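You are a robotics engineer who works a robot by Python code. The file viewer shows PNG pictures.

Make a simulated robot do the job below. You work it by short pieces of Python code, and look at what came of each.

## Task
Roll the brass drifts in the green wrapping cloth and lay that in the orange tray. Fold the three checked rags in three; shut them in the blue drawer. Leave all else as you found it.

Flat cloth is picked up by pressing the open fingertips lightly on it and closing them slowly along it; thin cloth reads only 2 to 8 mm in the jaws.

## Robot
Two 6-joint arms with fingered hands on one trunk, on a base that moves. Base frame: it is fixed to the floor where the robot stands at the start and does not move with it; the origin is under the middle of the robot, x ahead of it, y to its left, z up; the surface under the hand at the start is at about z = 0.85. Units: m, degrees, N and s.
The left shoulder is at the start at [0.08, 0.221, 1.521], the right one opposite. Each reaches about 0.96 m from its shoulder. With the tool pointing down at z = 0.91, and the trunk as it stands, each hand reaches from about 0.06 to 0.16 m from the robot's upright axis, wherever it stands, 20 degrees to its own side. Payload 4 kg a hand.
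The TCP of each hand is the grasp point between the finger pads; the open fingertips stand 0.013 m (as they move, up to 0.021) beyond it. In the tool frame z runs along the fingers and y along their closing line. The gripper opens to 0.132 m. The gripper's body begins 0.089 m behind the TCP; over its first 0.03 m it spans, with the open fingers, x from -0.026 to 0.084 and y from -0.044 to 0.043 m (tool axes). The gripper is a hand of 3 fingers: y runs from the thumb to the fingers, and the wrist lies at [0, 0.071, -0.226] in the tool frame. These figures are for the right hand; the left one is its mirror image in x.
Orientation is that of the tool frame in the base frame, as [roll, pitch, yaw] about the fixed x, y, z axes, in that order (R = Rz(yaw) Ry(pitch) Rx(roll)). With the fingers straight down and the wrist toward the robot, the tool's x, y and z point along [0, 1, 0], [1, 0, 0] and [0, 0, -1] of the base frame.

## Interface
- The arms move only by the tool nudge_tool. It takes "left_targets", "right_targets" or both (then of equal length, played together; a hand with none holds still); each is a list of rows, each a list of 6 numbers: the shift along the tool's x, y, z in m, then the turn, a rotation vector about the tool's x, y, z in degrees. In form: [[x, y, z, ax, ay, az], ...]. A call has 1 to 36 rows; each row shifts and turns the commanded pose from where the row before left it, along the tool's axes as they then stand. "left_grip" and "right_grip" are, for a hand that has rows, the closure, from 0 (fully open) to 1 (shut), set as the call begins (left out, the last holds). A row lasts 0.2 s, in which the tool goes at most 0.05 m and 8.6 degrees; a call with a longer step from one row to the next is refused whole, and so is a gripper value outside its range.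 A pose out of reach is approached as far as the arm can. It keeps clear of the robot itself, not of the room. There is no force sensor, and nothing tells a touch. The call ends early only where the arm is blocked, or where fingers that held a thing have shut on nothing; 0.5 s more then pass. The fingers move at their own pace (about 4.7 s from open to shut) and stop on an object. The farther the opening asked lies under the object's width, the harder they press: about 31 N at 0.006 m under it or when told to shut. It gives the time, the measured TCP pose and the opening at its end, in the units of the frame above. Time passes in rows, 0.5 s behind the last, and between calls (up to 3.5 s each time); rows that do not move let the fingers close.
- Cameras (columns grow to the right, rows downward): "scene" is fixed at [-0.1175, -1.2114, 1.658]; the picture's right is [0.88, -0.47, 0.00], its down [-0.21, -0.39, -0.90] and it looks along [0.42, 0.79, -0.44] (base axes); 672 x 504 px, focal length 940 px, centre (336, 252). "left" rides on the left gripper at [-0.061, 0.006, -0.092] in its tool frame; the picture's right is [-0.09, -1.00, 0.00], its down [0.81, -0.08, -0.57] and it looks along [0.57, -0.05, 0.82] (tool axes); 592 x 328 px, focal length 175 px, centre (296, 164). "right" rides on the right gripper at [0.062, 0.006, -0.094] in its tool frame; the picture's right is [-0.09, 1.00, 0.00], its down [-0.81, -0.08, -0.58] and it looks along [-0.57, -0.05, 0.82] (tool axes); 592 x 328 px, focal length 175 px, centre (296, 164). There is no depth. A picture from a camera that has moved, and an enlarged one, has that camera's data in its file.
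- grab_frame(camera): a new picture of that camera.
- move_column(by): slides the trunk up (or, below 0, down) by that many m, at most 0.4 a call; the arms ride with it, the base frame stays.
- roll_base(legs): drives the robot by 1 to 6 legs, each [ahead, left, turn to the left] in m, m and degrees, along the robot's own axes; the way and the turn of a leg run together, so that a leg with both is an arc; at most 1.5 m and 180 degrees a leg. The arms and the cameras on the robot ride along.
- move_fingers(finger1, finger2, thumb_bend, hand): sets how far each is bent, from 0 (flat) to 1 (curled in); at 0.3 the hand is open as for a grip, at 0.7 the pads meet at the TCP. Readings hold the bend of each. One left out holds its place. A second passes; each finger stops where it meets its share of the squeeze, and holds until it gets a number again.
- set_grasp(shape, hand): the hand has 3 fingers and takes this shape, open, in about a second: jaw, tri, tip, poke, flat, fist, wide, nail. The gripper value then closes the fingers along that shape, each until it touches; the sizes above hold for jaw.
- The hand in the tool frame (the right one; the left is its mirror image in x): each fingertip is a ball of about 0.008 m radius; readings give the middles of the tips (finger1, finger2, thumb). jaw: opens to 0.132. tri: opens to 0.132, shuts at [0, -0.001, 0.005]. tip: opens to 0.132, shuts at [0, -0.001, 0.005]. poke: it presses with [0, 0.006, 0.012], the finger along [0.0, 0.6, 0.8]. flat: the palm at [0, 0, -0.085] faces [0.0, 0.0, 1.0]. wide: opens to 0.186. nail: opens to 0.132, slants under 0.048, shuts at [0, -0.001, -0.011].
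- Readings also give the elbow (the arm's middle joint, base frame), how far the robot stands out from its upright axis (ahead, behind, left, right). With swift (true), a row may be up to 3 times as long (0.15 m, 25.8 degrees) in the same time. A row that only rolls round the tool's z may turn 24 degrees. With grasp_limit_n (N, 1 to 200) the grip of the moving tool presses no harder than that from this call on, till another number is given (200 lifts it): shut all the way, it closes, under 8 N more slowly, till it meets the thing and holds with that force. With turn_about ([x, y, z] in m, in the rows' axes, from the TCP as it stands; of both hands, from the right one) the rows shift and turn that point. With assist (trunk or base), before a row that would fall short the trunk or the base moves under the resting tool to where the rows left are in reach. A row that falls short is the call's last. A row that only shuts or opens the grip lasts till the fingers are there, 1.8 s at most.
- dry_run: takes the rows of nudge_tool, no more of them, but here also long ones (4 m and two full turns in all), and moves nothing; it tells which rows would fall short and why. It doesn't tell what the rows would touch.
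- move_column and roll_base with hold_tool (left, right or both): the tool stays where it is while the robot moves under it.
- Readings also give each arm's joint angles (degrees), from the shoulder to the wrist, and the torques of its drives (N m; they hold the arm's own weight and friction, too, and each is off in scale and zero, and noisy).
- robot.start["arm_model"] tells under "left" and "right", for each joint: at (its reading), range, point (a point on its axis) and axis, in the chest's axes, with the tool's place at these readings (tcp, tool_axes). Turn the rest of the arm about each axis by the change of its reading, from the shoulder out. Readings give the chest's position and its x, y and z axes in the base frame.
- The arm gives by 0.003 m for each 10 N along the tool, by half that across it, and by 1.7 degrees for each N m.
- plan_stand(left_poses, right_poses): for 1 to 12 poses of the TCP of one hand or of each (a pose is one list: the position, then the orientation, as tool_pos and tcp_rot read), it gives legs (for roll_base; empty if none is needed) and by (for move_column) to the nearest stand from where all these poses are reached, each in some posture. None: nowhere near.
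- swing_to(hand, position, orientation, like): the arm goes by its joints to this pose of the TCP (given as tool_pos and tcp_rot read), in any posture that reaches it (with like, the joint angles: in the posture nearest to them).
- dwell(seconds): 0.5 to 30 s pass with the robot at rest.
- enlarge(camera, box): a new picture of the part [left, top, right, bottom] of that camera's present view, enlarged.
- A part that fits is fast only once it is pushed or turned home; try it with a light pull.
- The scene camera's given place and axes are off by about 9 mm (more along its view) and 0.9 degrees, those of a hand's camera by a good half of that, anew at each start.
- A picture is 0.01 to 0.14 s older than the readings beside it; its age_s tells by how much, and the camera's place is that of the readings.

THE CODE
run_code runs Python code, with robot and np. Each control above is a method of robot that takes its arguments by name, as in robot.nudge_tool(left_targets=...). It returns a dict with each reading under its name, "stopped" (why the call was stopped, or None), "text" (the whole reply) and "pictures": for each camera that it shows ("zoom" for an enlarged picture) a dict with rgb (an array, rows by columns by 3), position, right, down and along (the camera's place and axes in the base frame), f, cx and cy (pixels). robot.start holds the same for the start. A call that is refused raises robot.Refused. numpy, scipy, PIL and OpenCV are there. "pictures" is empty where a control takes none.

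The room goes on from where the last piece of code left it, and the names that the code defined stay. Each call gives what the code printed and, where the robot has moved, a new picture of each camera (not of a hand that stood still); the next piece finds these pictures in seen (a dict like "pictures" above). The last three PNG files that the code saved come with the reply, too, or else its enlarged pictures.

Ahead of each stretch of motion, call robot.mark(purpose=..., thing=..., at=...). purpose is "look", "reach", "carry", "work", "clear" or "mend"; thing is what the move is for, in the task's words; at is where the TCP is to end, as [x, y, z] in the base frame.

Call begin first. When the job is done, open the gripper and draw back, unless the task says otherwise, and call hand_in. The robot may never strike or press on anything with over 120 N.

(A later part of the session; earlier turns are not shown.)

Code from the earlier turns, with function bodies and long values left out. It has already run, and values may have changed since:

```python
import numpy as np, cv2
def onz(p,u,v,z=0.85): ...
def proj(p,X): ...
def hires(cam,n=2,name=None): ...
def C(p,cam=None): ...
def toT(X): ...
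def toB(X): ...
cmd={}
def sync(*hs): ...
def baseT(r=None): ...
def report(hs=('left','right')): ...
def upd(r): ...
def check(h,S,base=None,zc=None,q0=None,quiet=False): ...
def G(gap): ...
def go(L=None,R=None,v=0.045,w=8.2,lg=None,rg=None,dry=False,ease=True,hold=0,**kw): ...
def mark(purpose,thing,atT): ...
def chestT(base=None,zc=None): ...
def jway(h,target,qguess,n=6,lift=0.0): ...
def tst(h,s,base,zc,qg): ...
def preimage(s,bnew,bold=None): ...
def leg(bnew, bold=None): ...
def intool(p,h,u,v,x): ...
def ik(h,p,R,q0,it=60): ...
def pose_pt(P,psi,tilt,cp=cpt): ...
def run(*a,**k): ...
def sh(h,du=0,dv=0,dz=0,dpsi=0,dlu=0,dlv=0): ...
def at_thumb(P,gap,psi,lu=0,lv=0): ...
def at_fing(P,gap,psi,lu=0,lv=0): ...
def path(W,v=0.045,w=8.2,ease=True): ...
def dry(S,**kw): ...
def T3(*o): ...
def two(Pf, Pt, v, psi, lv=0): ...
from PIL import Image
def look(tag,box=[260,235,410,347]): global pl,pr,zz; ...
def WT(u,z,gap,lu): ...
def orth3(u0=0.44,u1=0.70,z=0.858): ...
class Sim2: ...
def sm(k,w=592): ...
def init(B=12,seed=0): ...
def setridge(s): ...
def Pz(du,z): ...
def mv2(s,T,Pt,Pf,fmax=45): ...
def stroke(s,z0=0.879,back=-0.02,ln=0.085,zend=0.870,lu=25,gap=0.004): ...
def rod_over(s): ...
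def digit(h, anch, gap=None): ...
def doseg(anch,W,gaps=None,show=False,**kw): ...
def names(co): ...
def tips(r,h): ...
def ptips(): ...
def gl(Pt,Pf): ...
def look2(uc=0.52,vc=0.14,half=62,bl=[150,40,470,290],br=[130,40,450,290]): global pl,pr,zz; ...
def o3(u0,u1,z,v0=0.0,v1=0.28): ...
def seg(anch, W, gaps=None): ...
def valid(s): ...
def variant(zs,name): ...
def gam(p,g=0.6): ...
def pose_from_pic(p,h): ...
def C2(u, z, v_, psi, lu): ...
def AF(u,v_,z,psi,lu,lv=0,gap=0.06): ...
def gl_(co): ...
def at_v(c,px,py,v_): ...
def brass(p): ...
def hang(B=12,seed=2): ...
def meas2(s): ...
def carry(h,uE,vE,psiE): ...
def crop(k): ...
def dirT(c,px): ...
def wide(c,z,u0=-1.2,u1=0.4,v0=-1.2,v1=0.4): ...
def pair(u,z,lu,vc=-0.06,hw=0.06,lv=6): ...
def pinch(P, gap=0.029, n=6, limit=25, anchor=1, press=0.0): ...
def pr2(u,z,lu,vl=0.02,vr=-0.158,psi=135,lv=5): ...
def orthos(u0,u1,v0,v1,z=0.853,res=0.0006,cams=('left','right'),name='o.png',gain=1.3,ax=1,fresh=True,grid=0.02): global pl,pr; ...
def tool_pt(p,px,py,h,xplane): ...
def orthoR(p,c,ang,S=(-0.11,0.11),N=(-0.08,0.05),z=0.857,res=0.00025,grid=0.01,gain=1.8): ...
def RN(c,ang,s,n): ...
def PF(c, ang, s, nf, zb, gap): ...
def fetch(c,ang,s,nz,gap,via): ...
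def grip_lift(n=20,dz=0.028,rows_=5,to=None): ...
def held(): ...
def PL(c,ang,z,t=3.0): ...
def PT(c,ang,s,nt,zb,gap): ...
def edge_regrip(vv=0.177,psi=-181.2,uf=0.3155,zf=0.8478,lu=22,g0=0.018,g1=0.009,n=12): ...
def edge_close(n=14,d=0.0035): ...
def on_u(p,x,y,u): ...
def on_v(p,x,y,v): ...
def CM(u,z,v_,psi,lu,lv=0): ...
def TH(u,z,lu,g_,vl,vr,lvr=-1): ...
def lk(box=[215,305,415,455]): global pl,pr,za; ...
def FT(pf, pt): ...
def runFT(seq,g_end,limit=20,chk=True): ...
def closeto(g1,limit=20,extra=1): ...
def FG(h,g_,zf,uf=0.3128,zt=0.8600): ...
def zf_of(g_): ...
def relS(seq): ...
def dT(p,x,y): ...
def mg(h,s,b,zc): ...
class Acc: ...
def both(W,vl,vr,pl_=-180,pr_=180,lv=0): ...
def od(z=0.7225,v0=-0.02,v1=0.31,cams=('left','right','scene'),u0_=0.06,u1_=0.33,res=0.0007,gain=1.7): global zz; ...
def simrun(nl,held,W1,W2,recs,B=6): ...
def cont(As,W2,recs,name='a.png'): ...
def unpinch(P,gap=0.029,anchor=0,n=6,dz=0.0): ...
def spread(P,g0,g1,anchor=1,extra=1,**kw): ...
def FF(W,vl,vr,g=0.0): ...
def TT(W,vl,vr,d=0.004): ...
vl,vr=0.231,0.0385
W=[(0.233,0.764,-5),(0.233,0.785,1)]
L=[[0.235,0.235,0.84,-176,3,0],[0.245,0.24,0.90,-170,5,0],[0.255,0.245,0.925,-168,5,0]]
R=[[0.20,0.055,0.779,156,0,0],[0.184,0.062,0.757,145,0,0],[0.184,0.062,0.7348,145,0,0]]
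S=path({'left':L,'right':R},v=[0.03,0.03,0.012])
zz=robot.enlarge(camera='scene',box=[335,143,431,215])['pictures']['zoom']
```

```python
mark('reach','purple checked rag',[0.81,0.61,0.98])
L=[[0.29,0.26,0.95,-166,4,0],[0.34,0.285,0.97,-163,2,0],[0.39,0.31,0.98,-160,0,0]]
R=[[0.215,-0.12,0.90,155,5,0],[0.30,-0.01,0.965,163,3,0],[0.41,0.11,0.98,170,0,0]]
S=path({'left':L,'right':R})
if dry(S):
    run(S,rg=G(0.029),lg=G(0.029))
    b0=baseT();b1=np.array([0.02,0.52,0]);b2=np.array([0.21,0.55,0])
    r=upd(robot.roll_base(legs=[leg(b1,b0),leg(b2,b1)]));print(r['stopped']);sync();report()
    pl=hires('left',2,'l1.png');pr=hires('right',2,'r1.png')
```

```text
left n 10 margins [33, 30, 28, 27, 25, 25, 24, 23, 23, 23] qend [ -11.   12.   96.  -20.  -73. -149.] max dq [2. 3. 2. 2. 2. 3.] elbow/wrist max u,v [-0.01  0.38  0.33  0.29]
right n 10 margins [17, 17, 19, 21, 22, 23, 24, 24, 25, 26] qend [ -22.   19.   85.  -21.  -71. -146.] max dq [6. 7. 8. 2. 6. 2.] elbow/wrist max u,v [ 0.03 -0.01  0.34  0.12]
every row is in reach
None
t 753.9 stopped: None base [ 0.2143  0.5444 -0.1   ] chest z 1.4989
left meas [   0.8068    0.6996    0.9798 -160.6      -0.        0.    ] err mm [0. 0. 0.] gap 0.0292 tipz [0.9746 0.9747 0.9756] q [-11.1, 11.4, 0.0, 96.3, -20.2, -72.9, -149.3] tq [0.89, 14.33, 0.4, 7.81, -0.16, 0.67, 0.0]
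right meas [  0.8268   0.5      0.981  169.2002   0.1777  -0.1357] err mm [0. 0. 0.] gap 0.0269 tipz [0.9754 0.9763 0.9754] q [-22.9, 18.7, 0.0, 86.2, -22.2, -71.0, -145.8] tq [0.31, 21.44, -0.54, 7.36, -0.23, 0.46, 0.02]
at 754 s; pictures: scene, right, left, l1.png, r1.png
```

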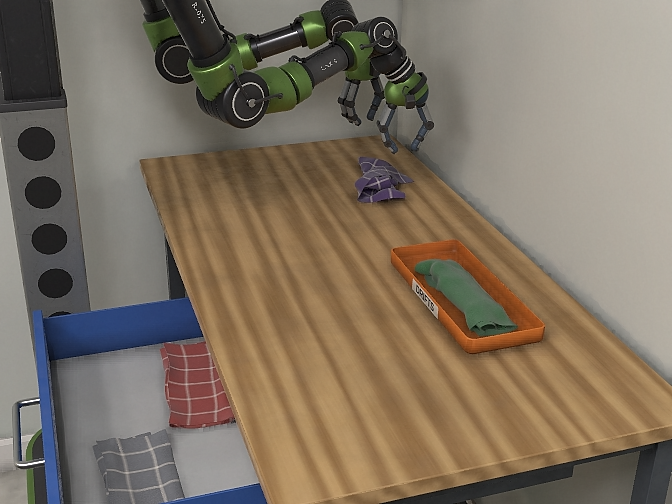

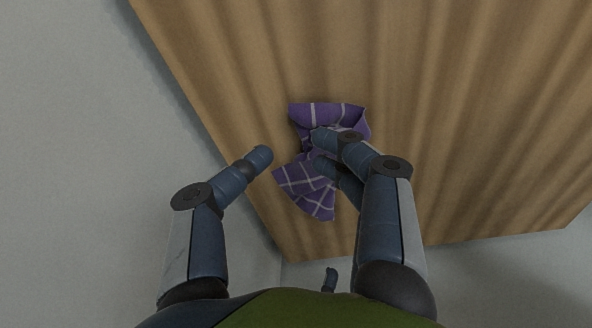

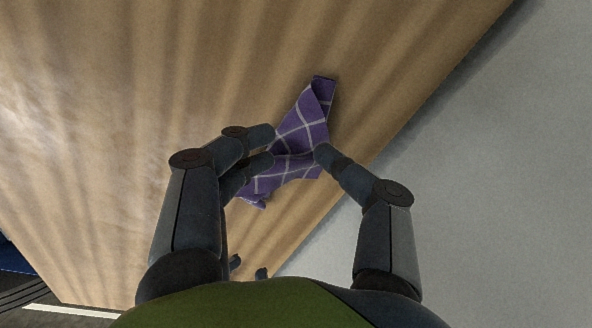

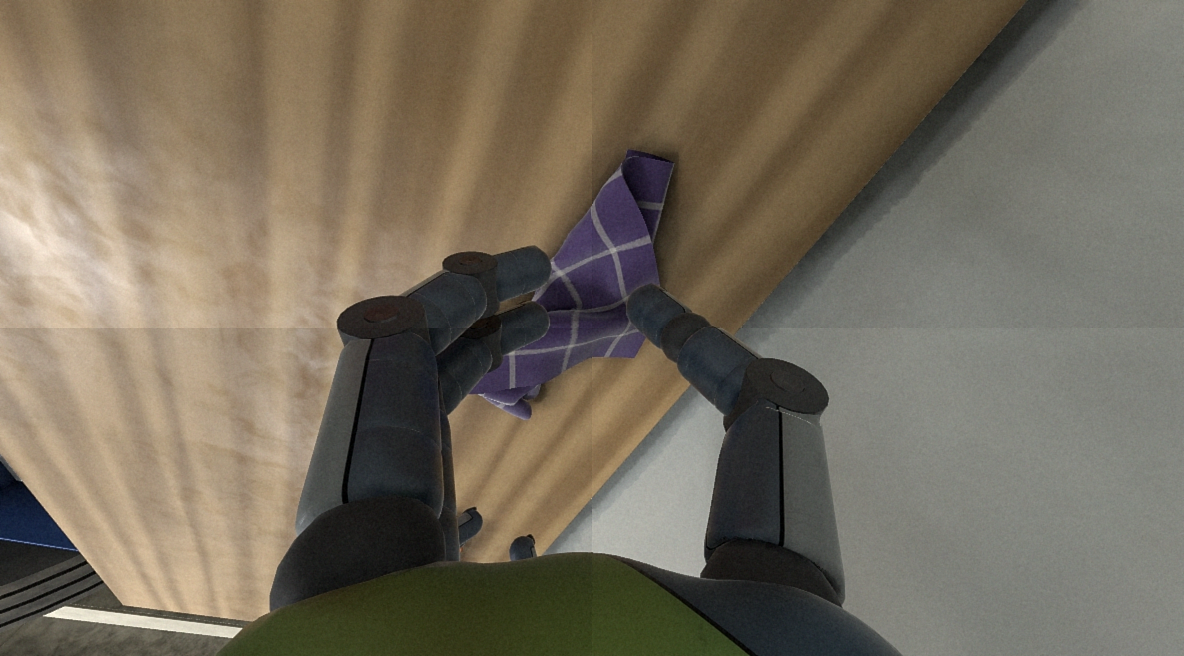

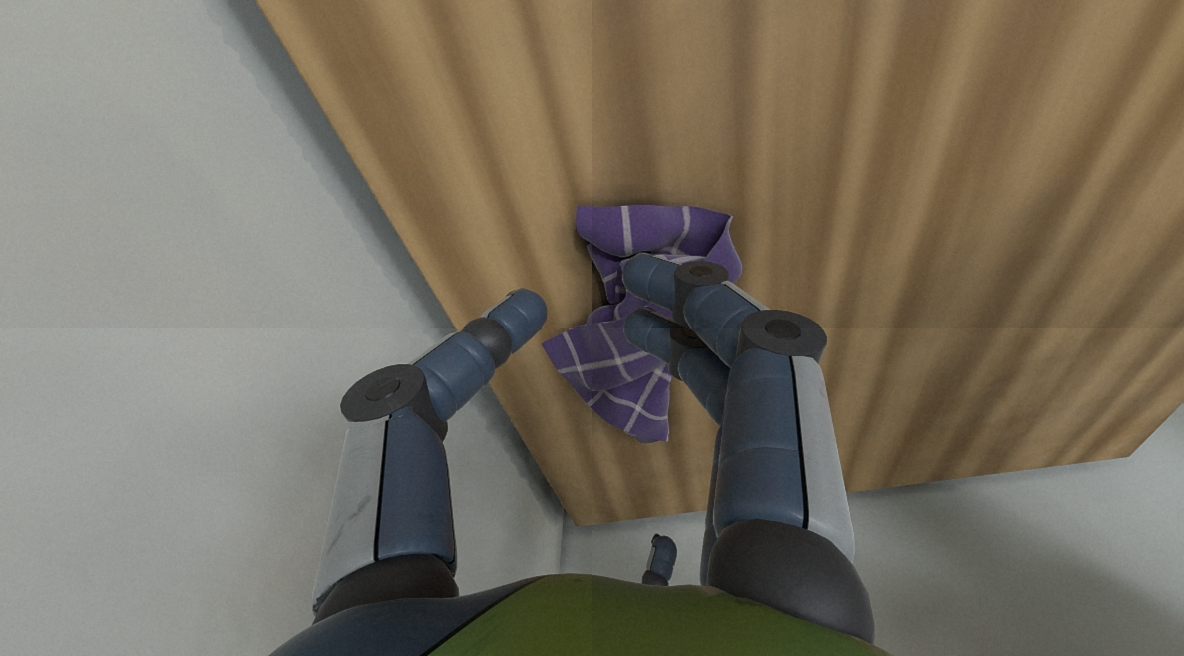

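```python
report()
print(cmd)
print(baseT())
```

```text
t 753.9 stopped: None base [ 0.2143  0.5444 -0.1   ] chest z 1.4989
left meas [   0.8068    0.6996    0.9798 -160.6      -0.        0.    ] err mm [0. 0. 0.] gap 0.0292 tipz [0.9746 0.9747 0.9756] q [-11.1, 11.4, 0.0, 96.3, -20.2, -72.9, -149.3] tq [0.89, 14.33, 0.4, 7.81, -0.16, 0.67, 0.0]
right meas [  0.8268   0.5      0.981  169.2002   0.1777  -0.1357] err mm [0. 0. 0.] gap 0.0269 tipz [0.9754 0.9763 0.9754] q [-22.9, 18.7, 0.0, 86.2, -22.2, -71.0, -145.8] tq [0.31, 21.44, -0.54, 7.36, -0.23, 0.46, 0.02]
{'left': array([   0.8068,    0.6996,    0.9798, -160.6   ,   -0.    ,    0.    ]), 'right': array([  0.8268,   0.5   ,   0.981 , 169.2002,   0.1777,  -0.1357])}
[ 0.2143  0.5444 -0.1   ]
at 754 s; pictures: none, as the robot has not moved
```

```python
pl=hires('left',2);pr=hires('right',2)
Image.fromarray(gam(pl,0.7)).save('l.png');Image.fromarray(gam(pr,0.7)).save('r.png')
p=proj(robot.grab_frame(camera='scene')['pictures']['scene'],toB(np.array([0.82,0.62,0.86])));print(p)
x,y=int(p[0]),int(p[1])
zz=robot.enlarge(camera='scene',box=[x-70,y-52,x+70,y+53])['pictures']['zoom'];Image.fromarray(zz['rgb']).save('b.png')
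```

```text
[394.1083 182.1435]
at 754 s; pictures: l.png, r.png, b.png
```

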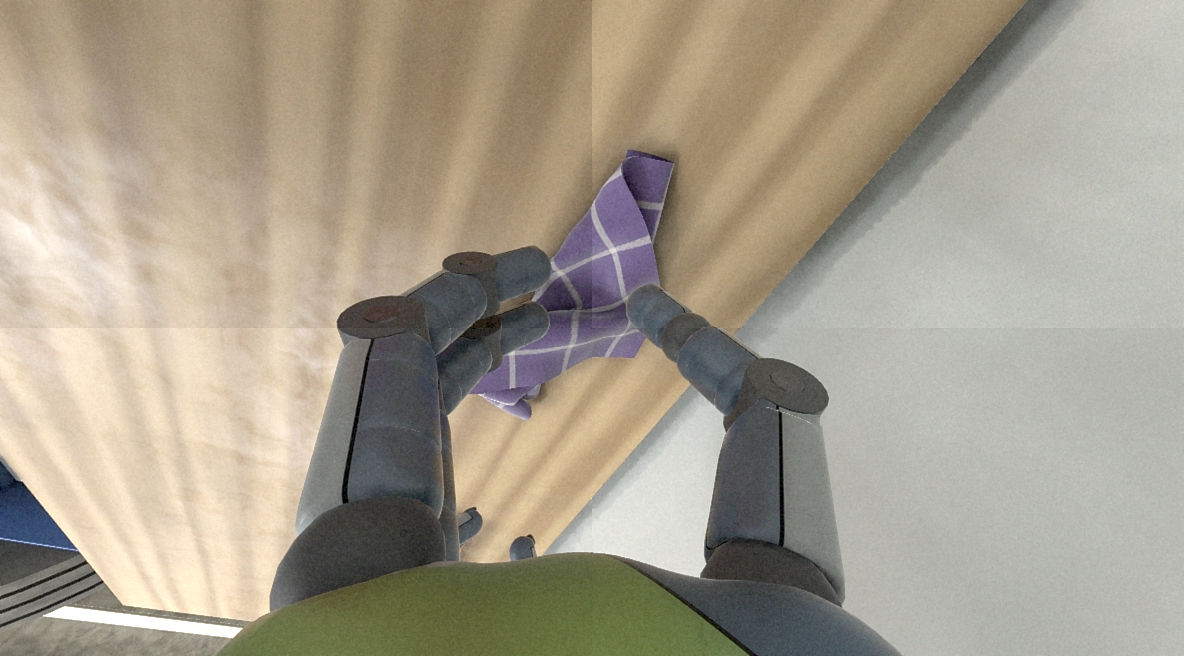

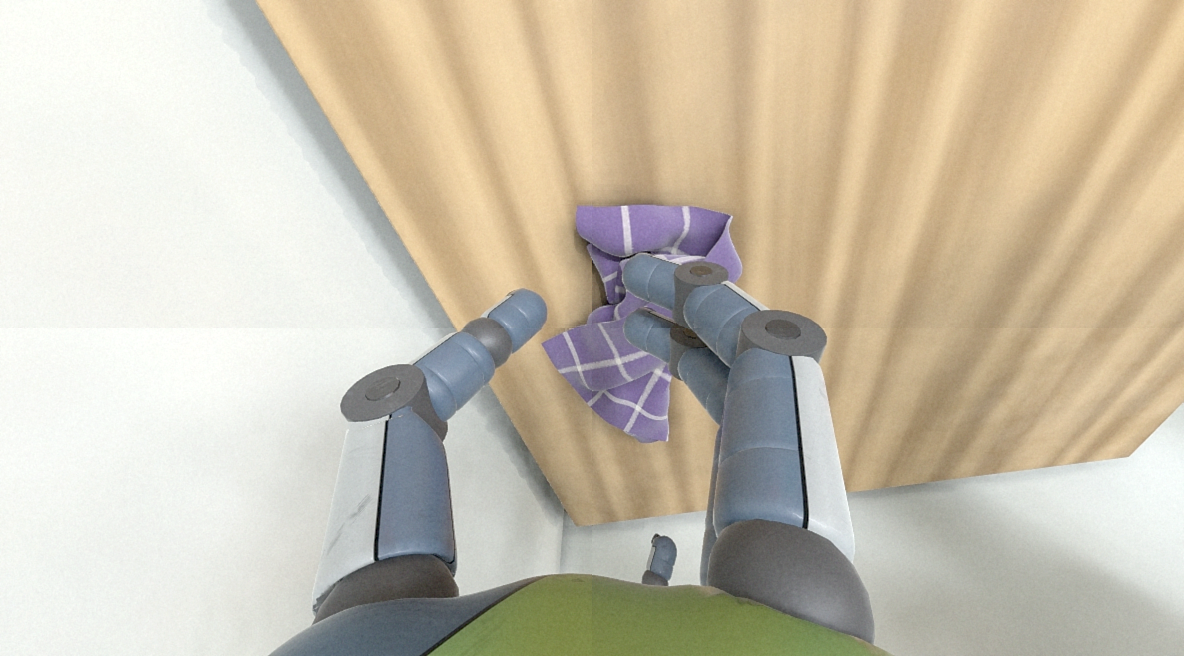

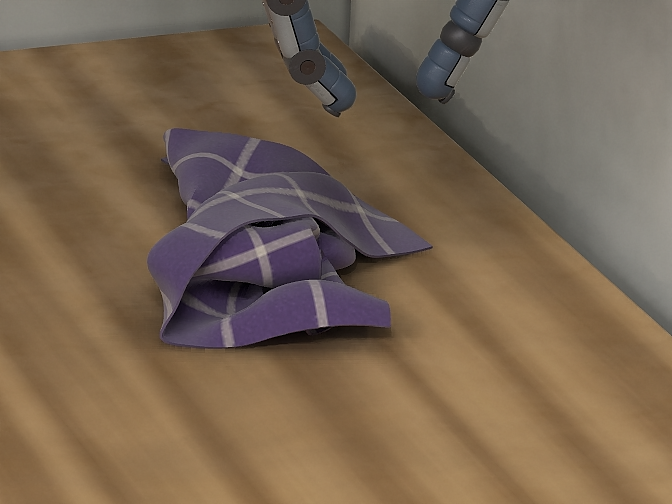

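```python
zl=robot.enlarge(camera='left',box=[265,62,365,162])['pictures']['zoom']; zl['cam']='left'
zl2=robot.enlarge(camera='left',box=[230,120,340,220])['pictures']['zoom']; zl2['cam']='left'
zr=robot.enlarge(camera='right',box=[255,135,355,230])['pictures']['zoom']; zr['cam']='right'
def up(p,k=2): 
    a=gam(p,0.7);return Image.fromarray(a).resize((a.shape[1]*k,a.shape[0]*k),Image.LANCZOS)
print(zl['rgb'].shape,zr['rgb'].shape)
up(zl).save('a.png');up(zl2).save('b.png');up(zr).save('c.png')
```

```text
(328, 592, 3) (328, 592, 3)
at 754 s; pictures: a.png, b.png, c.png
```

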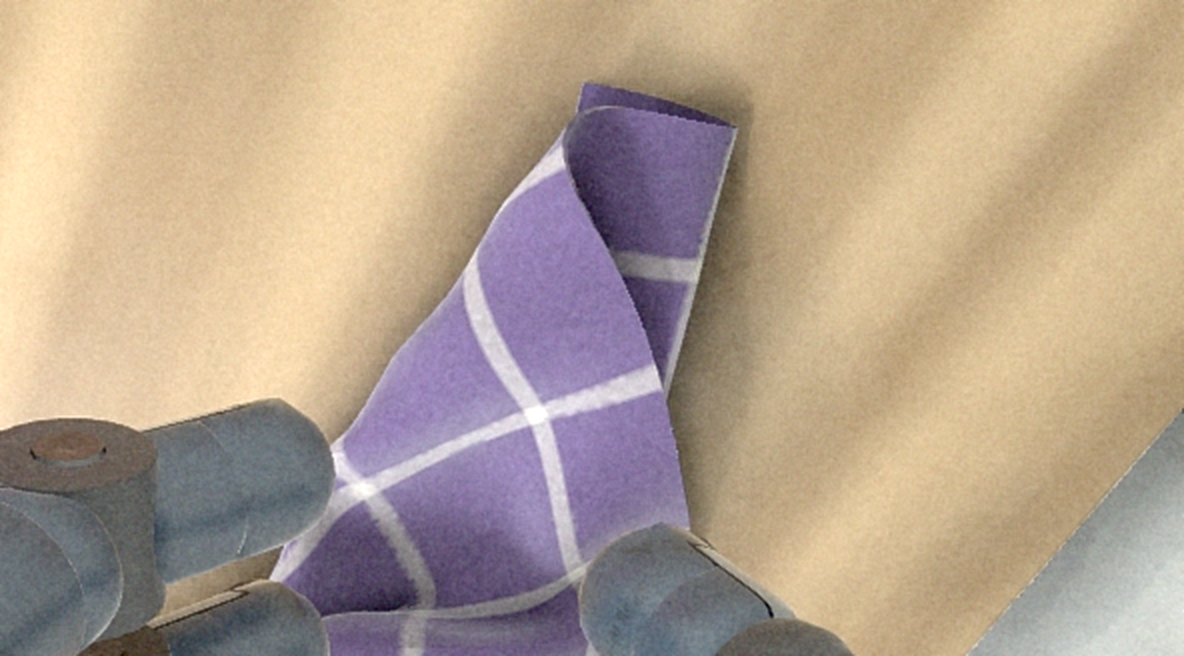

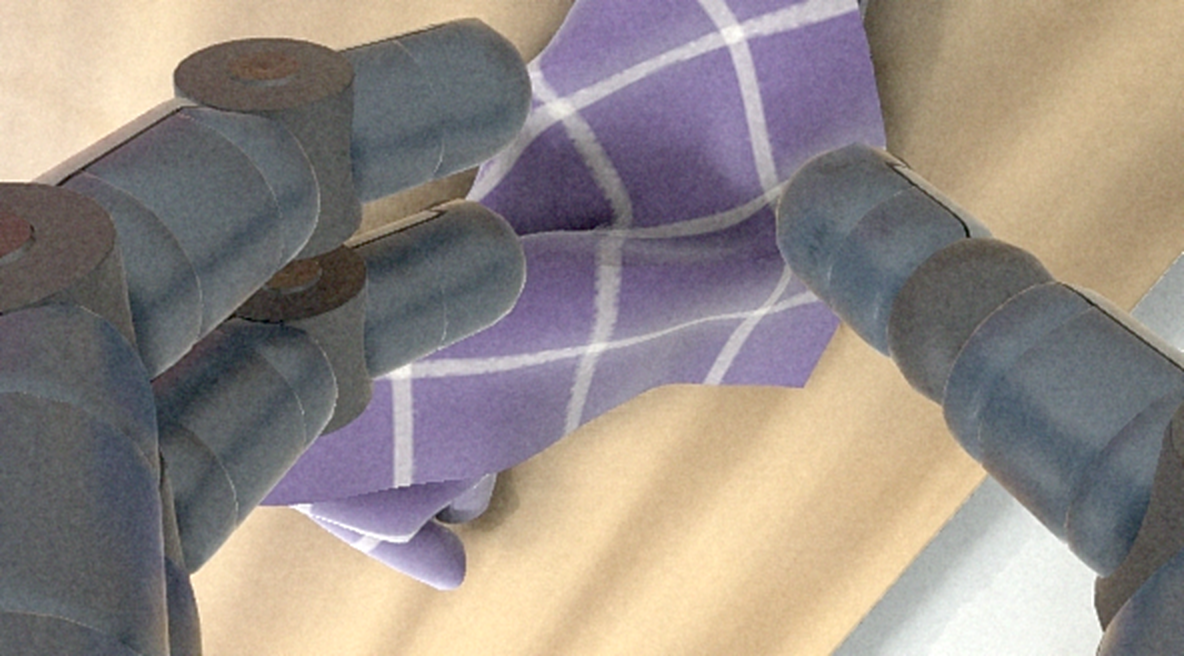

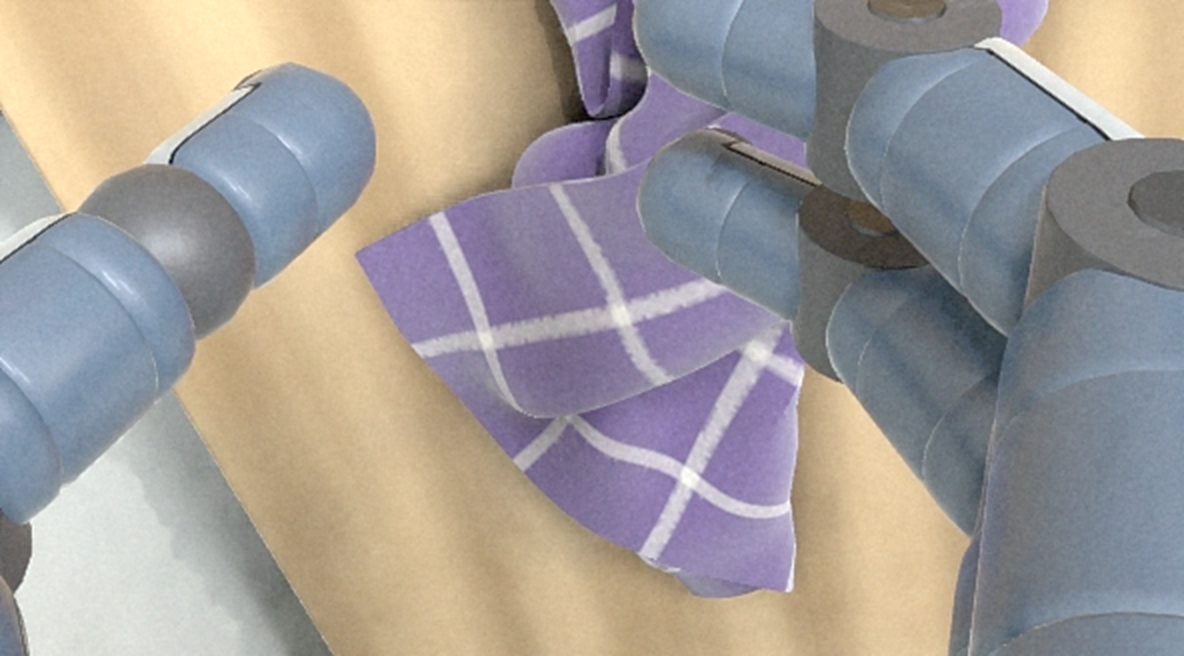

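```python
L1=C(zl);L2=C(zl2);R1=C(zr);S1=C(zz,'scene')
def t(*o):
    o=[(p,x/k,y/k) for p,x,y,k in o]
    return T3(*o)
print('A',t((L2,805,386,2),(R1,357,255,2),(S1,432,247,1)))
print('x11',t((L2,757,315,2),(R1,487,341,2)))
print('x12',t((L2,597,349,2),(R1,622,315,2)))
print('x31',t((L1,537,413,2),(R1,688,478,2)))
print('x32',t((L1,360,490,2),(R1,757,350,2)))
print('e3',t((L1,660,378,2),(R1,648,556,2)))
print('e1',t((L2,815,297,2),(R1,418,351,2)))
print('e4',t((L1,565,150,2),(R1,792,588,2)))
print('x41',t((L1,470,262,2),(R1,788,510,2)))
print('crease',t((L1,736,128,2),(R1,715,597,2)))
for nm,(x,y) in dict(C=(585,84),crease=(736,128),loop=(600,105),cr2=(700,268),cr3=(668,390),st=(620,262)).items():
    print(nm,[toT(onz(L1,x/2,y/2,z)).round(3) for z in (0.852,0.862,0.875)])
print(toT(np.array(L1['position'])))
orthos(0.72,0.93,0.47,0.80,z=0.86,res=0.0005,cams=('left','right','scene'),fresh=False,gain=1.3,ax=0)
```

```text
A (array([0.8977, 0.5981, 0.8503]), [0.0007, 0.002, 0.0014])
x11 (array([0.8691, 0.6225, 0.8647]), [0.0008, 0.0008])
x12 (array([0.8332, 0.6089, 0.8814]), [0.0012, 0.0012])
x31 (array([0.8311, 0.6844, 0.864 ]), [0.0013, 0.0013])
x32 (array([0.8054, 0.6494, 0.8572]), [0.0009, 0.0009])
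e3 (array([0.8473, 0.7037, 0.872 ]), [0.0018, 0.0018])
e1 (array([0.8866, 0.6275, 0.8559]), [0.0023, 0.0023])
e4 (array([0.8114, 0.7321, 0.8685]), [0.0021, 0.0021])
x41 (array([0.8063, 0.7058, 0.8623]), [0.0008, 0.0008])
crease (array([0.8374, 0.747 , 0.8574]), [0.0048, 0.0048])
C [array([0.814, 0.742, 0.852]), array([0.813, 0.742, 0.862]), array([0.811, 0.744, 0.875])]
crease [array([0.844, 0.747, 0.852]), array([0.841, 0.748, 0.862]), array([0.838, 0.748, 0.875])]
loop [array([0.818, 0.74 , 0.852]), array([0.817, 0.741, 0.862]), array([0.815, 0.742, 0.875])]
cr2 [array([0.851, 0.722, 0.852]), array([0.848, 0.723, 0.862]), array([0.844, 0.726, 0.875])]
cr3 [array([0.858, 0.697, 0.852]), array([0.855, 0.7  , 0.862]), array([0.851, 0.703, 0.875])]
st [array([0.836, 0.716, 0.852]), array([0.834, 0.718, 0.862]), array([0.83 , 0.72 , 0.875])]
[0.7803 0.7619 1.089 ]
at 754 s; pictures: o.png
```

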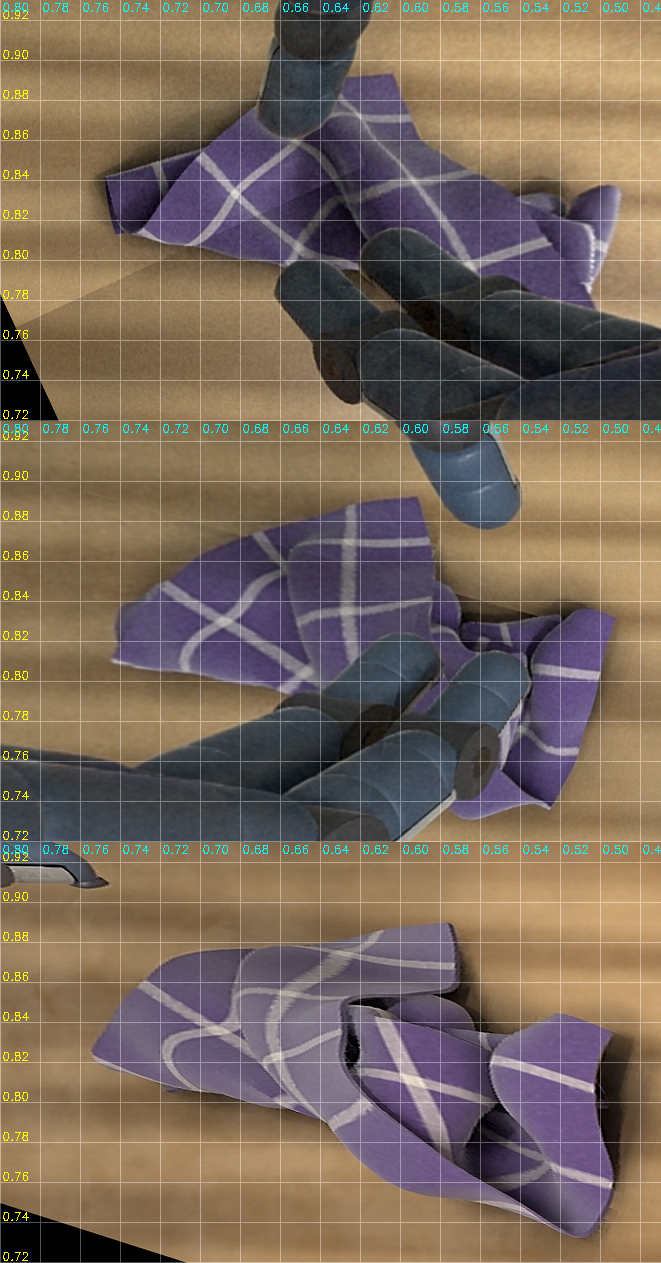

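```python
sA=at_thumb([0.8855,0.614,0.859],0.023,186);sA[2]=0.863
print(sA)
S=path({'right':[[0.85,0.575,0.93,180,0,0],[sA[0],sA[1],0.885,186,0,0],[sA[0],sA[1],0.872,186,0,0],sA]},v=[0.04,0.03,0.012,0.006])
dry(S)
print(check('right',S['right'])[0])
print(mg('left',[0.84,0.73,0.863,-165,0,0],baseT(),1.4989))
```

```text
[  0.8651   0.6119   0.863  186.       0.       0.    ]
right n 8 margins [26, 25, 25, 25, 26, 28, 29, 30] qend [ -29.   38.   36.  -24.  -38. -142.] max dq [ 2.  4. 11.  1.  7.  2.] elbow/wrist max u,v [0.52 0.45 0.8  0.6 ]
every row is in reach
right n 8 margins [26, 25, 25, 25, 26, 28, 29, 30] qend [ -29.   38.   36.  -24.  -38. -142.] max dq [ 2.  4. 11.  1.  7.  2.] elbow/wrist max u,v [0.52 0.45 0.8  0.6 ]
[25.7575 25.3719 25.1024 25.0657 26.4245 28.1333 29.1699 29.7482]
(20, [-6, 16, 71, -18, -50, -152])
at 754 s; pictures: scene
```

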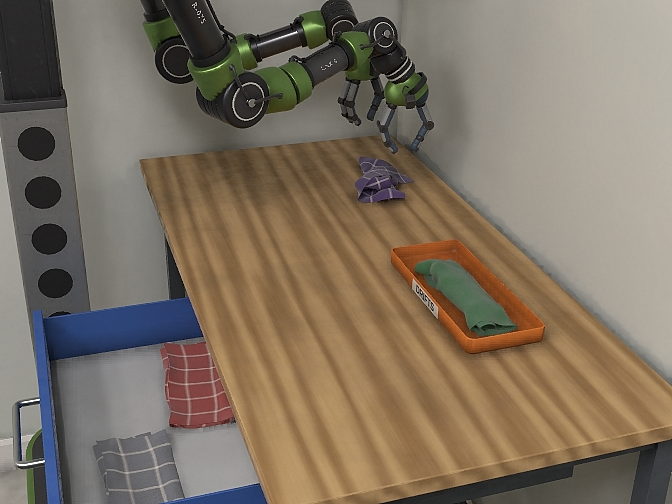

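```python
mark('reach','purple checked rag',sA)
S=path({'right':[[0.85,0.575,0.935,180,0,0],[sA[0],sA[1],0.893,186,0,0]],'left':[[0.82,0.745,0.972,-163,0,0],[0.828,0.755,0.962,-165,0,0]]},v=[0.04,0.025])
dry(S)
run(S,rg=G(0.023))
pr=hires('right',2);Image.fromarray(gam(pr,0.7)[100:560,300:900]).save('r.png')
zz=robot.enlarge(camera='scene',box=[335,130,455,220])['pictures']['zoom'];Image.fromarray(zz['rgb']).save('b.png')
ptips()
```

```text
right n 6 margins [26, 25, 25, 25, 25, 25] qend [ -29.   34.   46.  -21.  -45. -147.] max dq [2. 3. 9. 1. 6. 1.] elbow/wrist max u,v [0.51 0.44 0.8  0.6 ]
left n 6 margins [21, 17, 15, 13, 12, 12] qend [  -3.   13.   91.  -13.  -66. -160.] max dq [3. 0. 1. 2. 2. 3.] elbow/wrist max u,v [0.42 0.76 0.76 0.74]
every row is in reach
left fingers [0.8065 0.7481 0.9569] thumb [0.8502 0.7605 0.9577]
right fingers [0.8466 0.6085 0.887 ] thumb [0.8857 0.6126 0.8886]
at 756 s; pictures: scene, right, left, r.png, b.png
```

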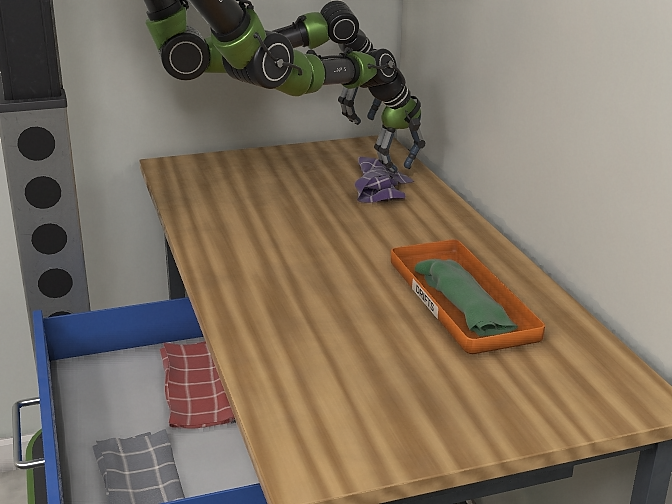

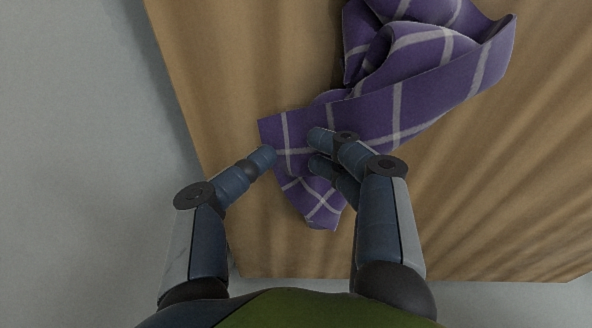

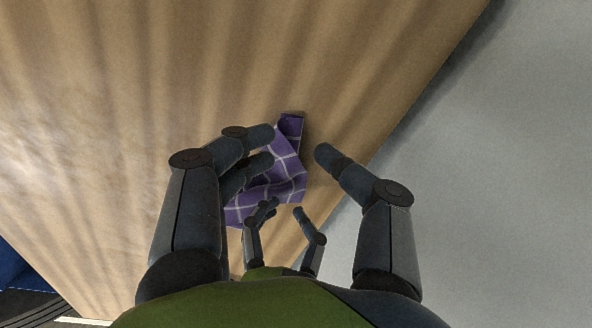

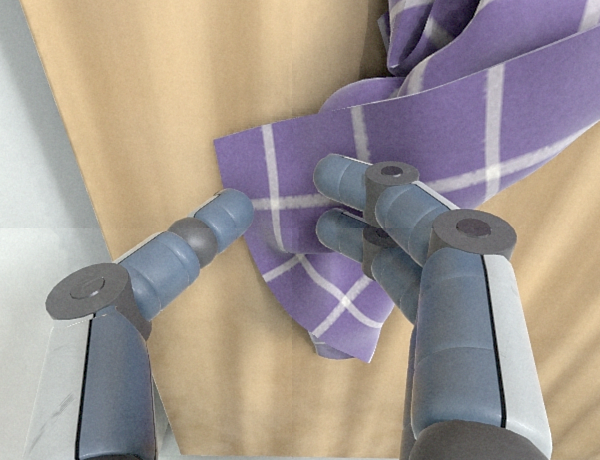

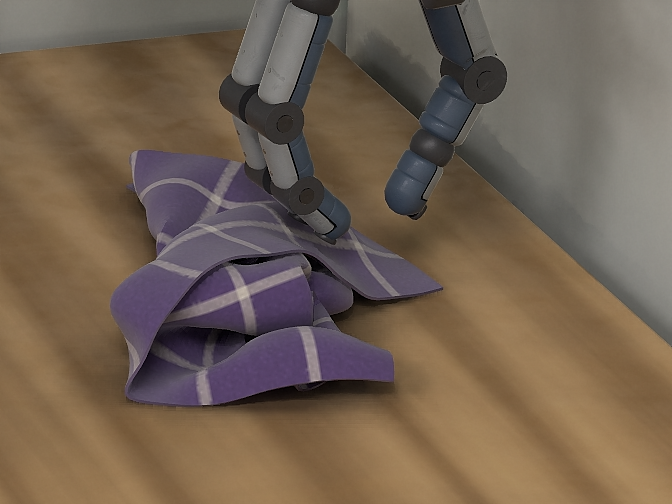

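```python
from PIL import ImageDraw
P=C(pr,'right')
im=Image.fromarray(gam(pr,0.7)[130:430,430:760]).resize((990,900),Image.LANCZOS);d=ImageDraw.Draw(im)
for X in ([0.8857,0.6126,0.852],[0.8478,0.5966,0.852],[0.8453,0.6204,0.852]):
    x,y=proj(P,toB(np.array(X)));x=(x-430)*3;y=(y-130)*3;d.ellipse([x-8,y-8,x+8,y+8],outline='red',width=3)
im.save('r.png')
for nm,(x,y,z) in dict(A=(514,238,.851),lobe=(621,210,.857),lobe2=(650,182,.857),e1=(545,303,.856),edge=(565,224,.858)).items(): print(nm,toT(onz(P,x,y,z)).round(4))
```

```text
A [0.8969 0.5973 0.851 ]
lobe [0.8511 0.5822 0.857 ]
lobe2 [0.8407 0.5713 0.857 ]
e1 [0.8842 0.6272 0.856 ]
edge [0.8738 0.5882 0.858 ]
at 756 s; pictures: r.png
```

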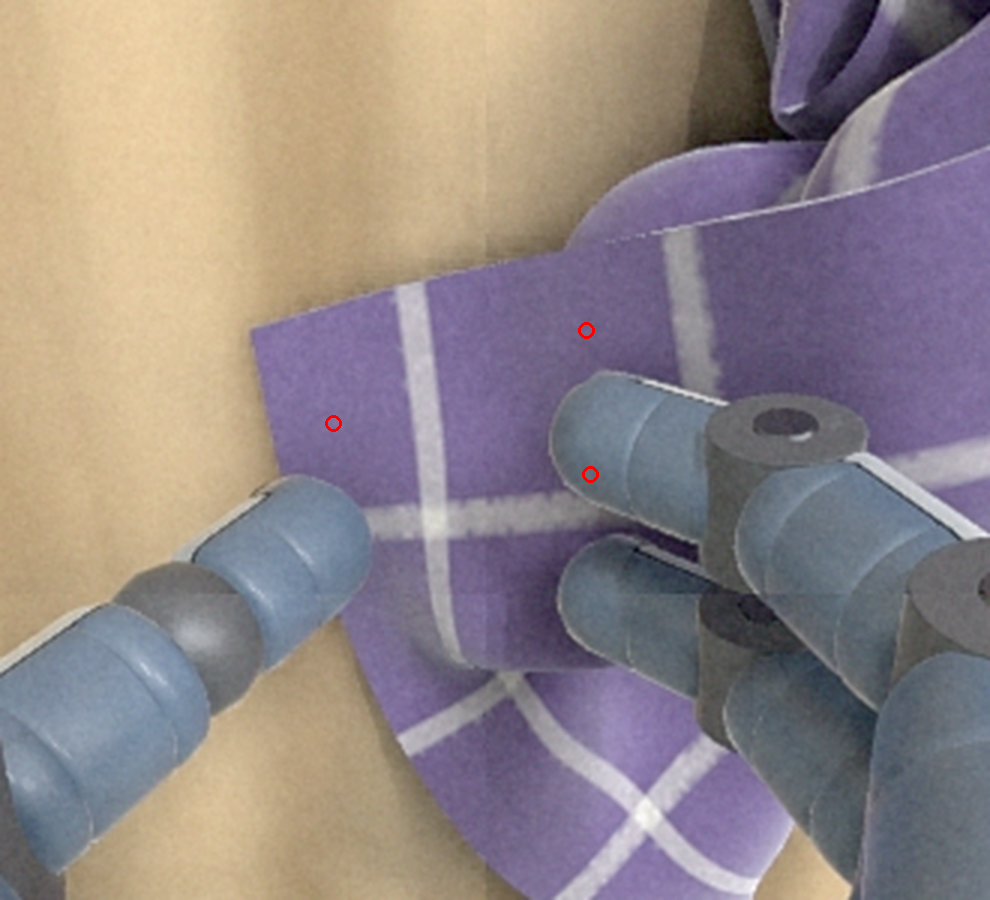

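```python
sA2=sA+[0.003,0.003,0.0003,0,0,0]
run(path({'right':[sA2+[0,0,0.010,0,0,0],sA2]},v=[0.012,0.005]))
ptips()
mark('work','purple checked rag',sA2)
pinch(['right'],gap=0.023,n=6,anchor=0.8)
report(['right'])
run(path({'right':[sh('right',dz=0.008),sh('right',du=-0.012,dz=0.04)]},v=[0.006,0.014]))
report(['right'])
pr=hires('right',2);Image.fromarray(gam(pr,0.7)[100:560,300:900]).save('r.png')
zz=robot.enlarge(camera='scene',box=[335,130,455,220])['pictures']['zoom'];Image.fromarray(zz['rgb']).save('b.png')
```

```text
left fingers [0.8067 0.7475 0.9565] thumb [0.8504 0.7599 0.9573]
right fingers [0.8503 0.6124 0.861 ] thumb [0.8894 0.6165 0.8626]
t 759.6 stopped: None base [ 0.2142  0.5443 -0.1   ] chest z 1.4989
right meas [  0.8644   0.6144   0.8663 185.9      0.1989   0.0206] err mm [1.7 0.1 3. ] gap 0.0 tipz [0.8611 0.8613 0.8616] q [-30.1, 35.8, 0.0, 39.4, -24.1, -39.9, -142.4] tq [0.58, 21.25, -0.5, 4.12, -0.15, 0.18, 0.02]
t 761.2 stopped: None base [ 0.2142  0.5443 -0.1   ] chest z 1.4989
right meas [  0.851    0.6133   0.9023 185.9      0.0206  -0.1989] err mm [ 0.2 -0.9 -1. ] gap 0.0 tipz [0.8983 0.8969 0.8994] q [-30.8, 30.0, 0.0, 55.7, -20.7, -50.1, -147.2] tq [1.28, 25.18, -0.76, 6.99, -0.28, 0.43, 0.0]
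at 761 s; pictures: scene, right, r.png, b.png
```

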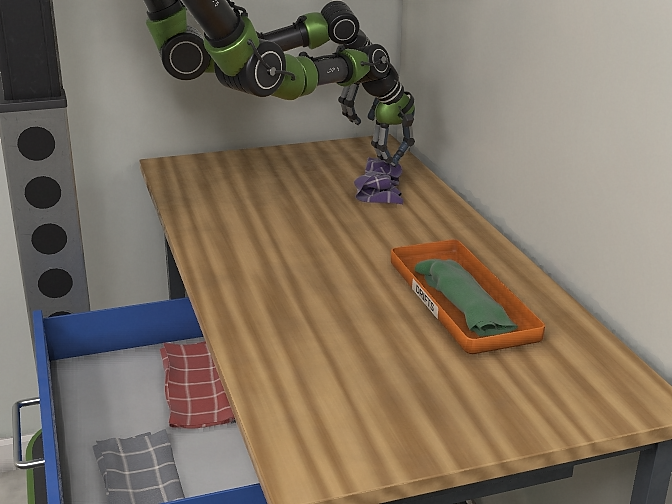

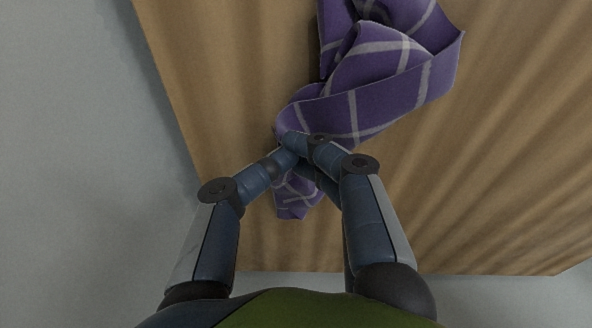

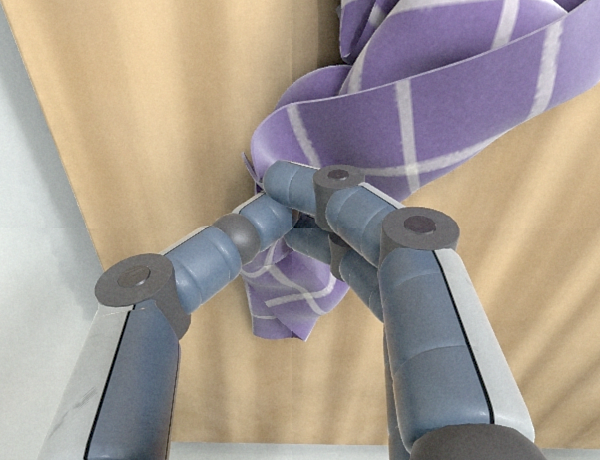

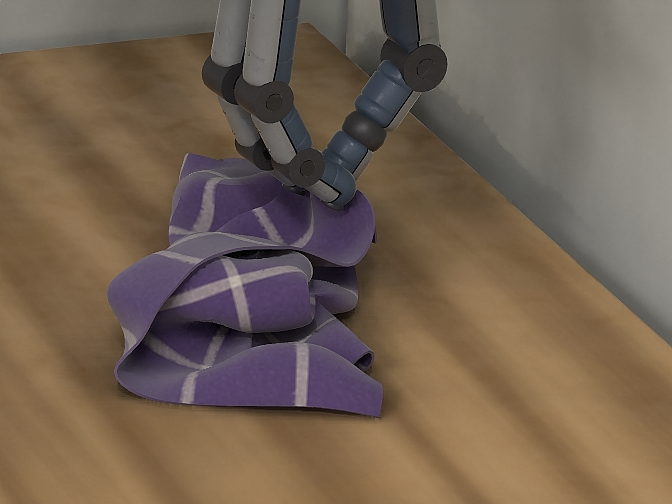

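```python
def zoomat(cam,X,half=(30,22),name=None,g=0.7):
    p=robot.grab_frame(camera=cam)['pictures'][cam]
    x,y=proj(C(p,cam),toB(np.array(X[:3])));H,W=p['rgb'].shape[:2]
    x=int(np.clip(x,half[0],W-half[0]));y=int(np.clip(y,half[1],H-half[1]))
    z=robot.enlarge(camera=cam,box=[x-half[0],y-half[1],x+half[0],y+half[1]])['pictures']['zoom'];z['cam']=cam
    if name: Image.fromarray(gam(z,g)).resize((z['rgb'].shape[1]*2,z['rgb'].shape[0]*2),Image.LANCZOS).save(name)
    return z
z1=zoomat('left',[0.85,0.65,0.885],(80,50),'l.png')
z2=zoomat('right',cmd['right'],(50,28),'r.png')
```

```text
at 761 s; pictures: l.png, r.png
```

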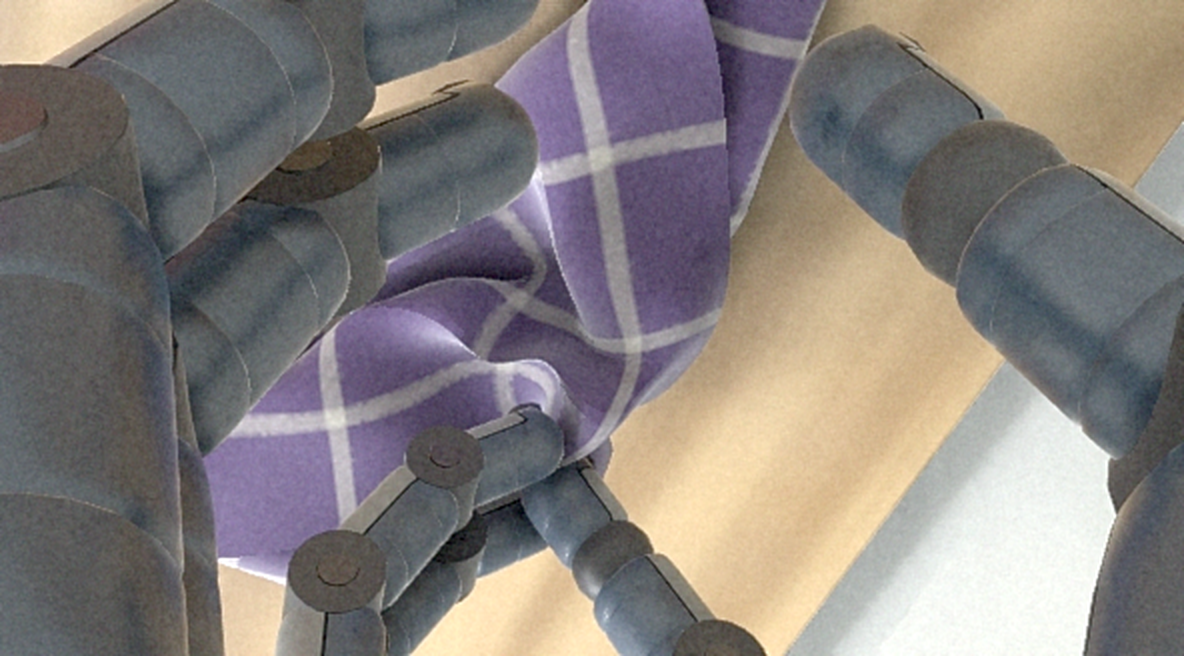

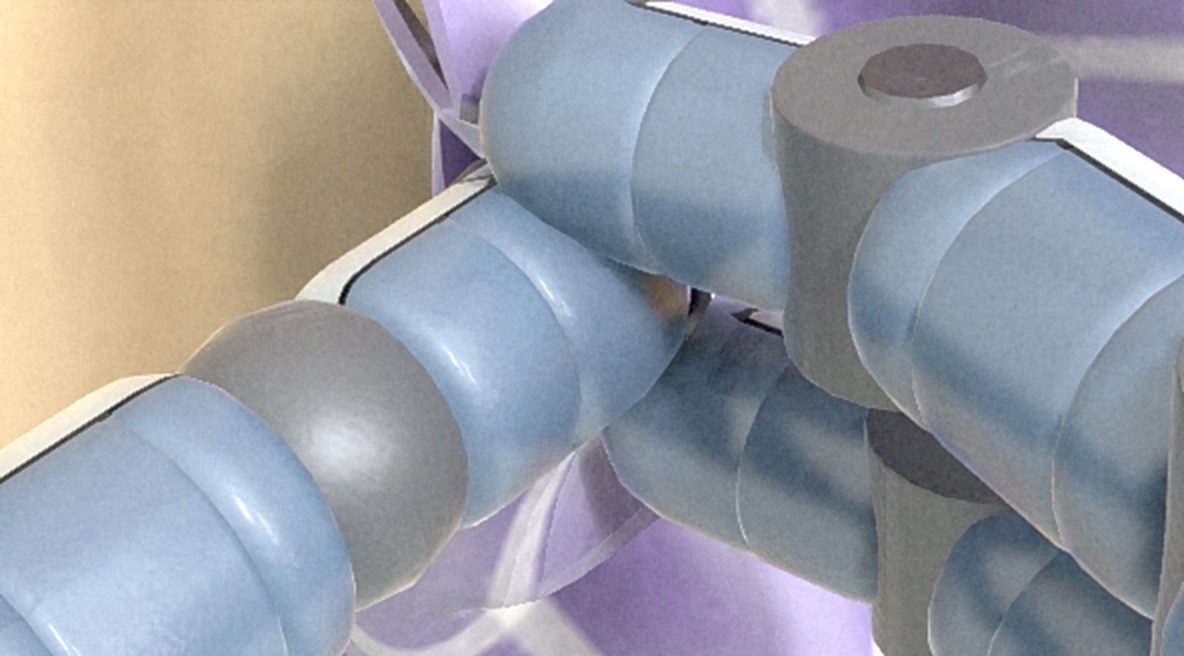

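```python
tgt=[0.775,0.605,0.958,184,0,5]
mark('work','purple checked rag',tgt)
S=path({'right':[[0.825,0.61,0.933,185,0,2],tgt]},v=[0.018,0.02])
run(S)
report(['right'])
pl=hires('left',2);Image.fromarray(gam(pl,0.7)[100:560,300:900]).save('l.png')
zz=robot.enlarge(camera='scene',box=[315,110,455,215])['pictures']['zoom'];Image.fromarray(zz['rgb']).save('b.png')
```

```text
t 763.2 stopped: None base [ 0.2142  0.5443 -0.1   ] chest z 1.4989
right meas [  0.7748   0.6036   0.9572 183.7918  -0.1117   4.7029] err mm [-0.2 -1.4 -0.8] gap 0.0 tipz [0.9522 0.9538 0.9543] q [-32.6, 15.7, 0.0, 86.5, -16.2, -64.8, -147.9] tq [-0.34, 20.09, 0.05, 7.07, 0.03, 0.18, -0.11]
at 763 s; pictures: scene, right, l.png, b.png
```

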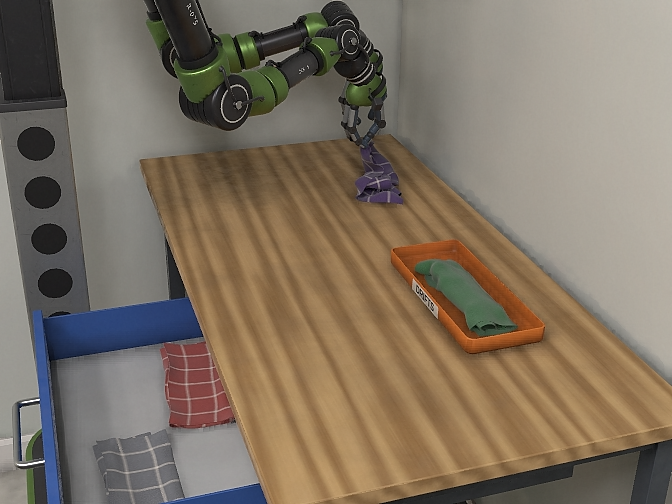

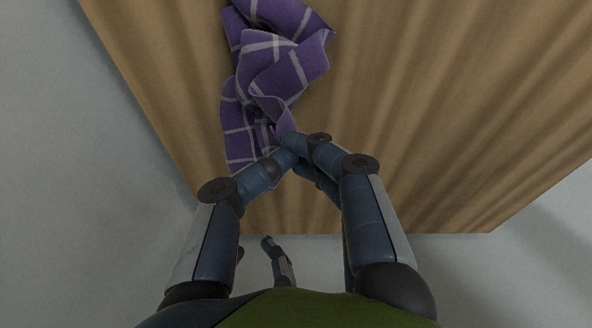

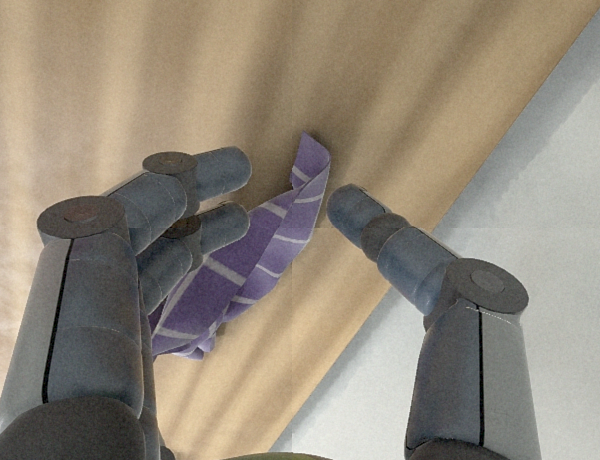

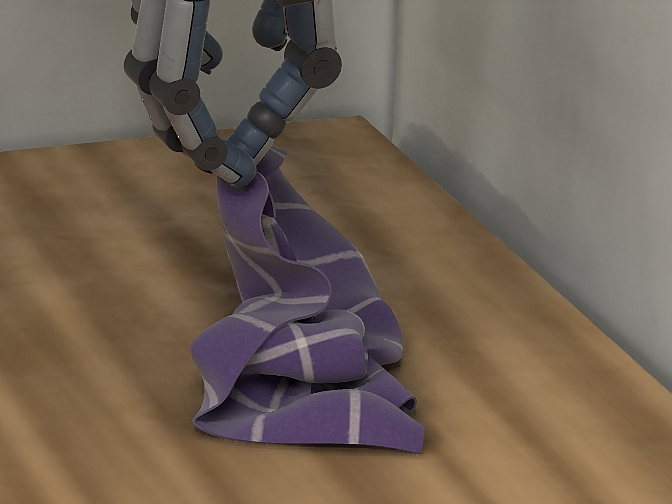

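```python
z1=zoomat('left',[0.825,0.715,0.865],(70,40),'l.png')
z2=zoomat('right',[0.825,0.70,0.865],(60,34),'r.png')
orthos(0.74,0.90,0.62,0.79,z=0.858,res=0.0003,cams=('left','right'),gain=1.6,ax=1)
```

```text
at 763 s; pictures: l.png, r.png, o.png
```

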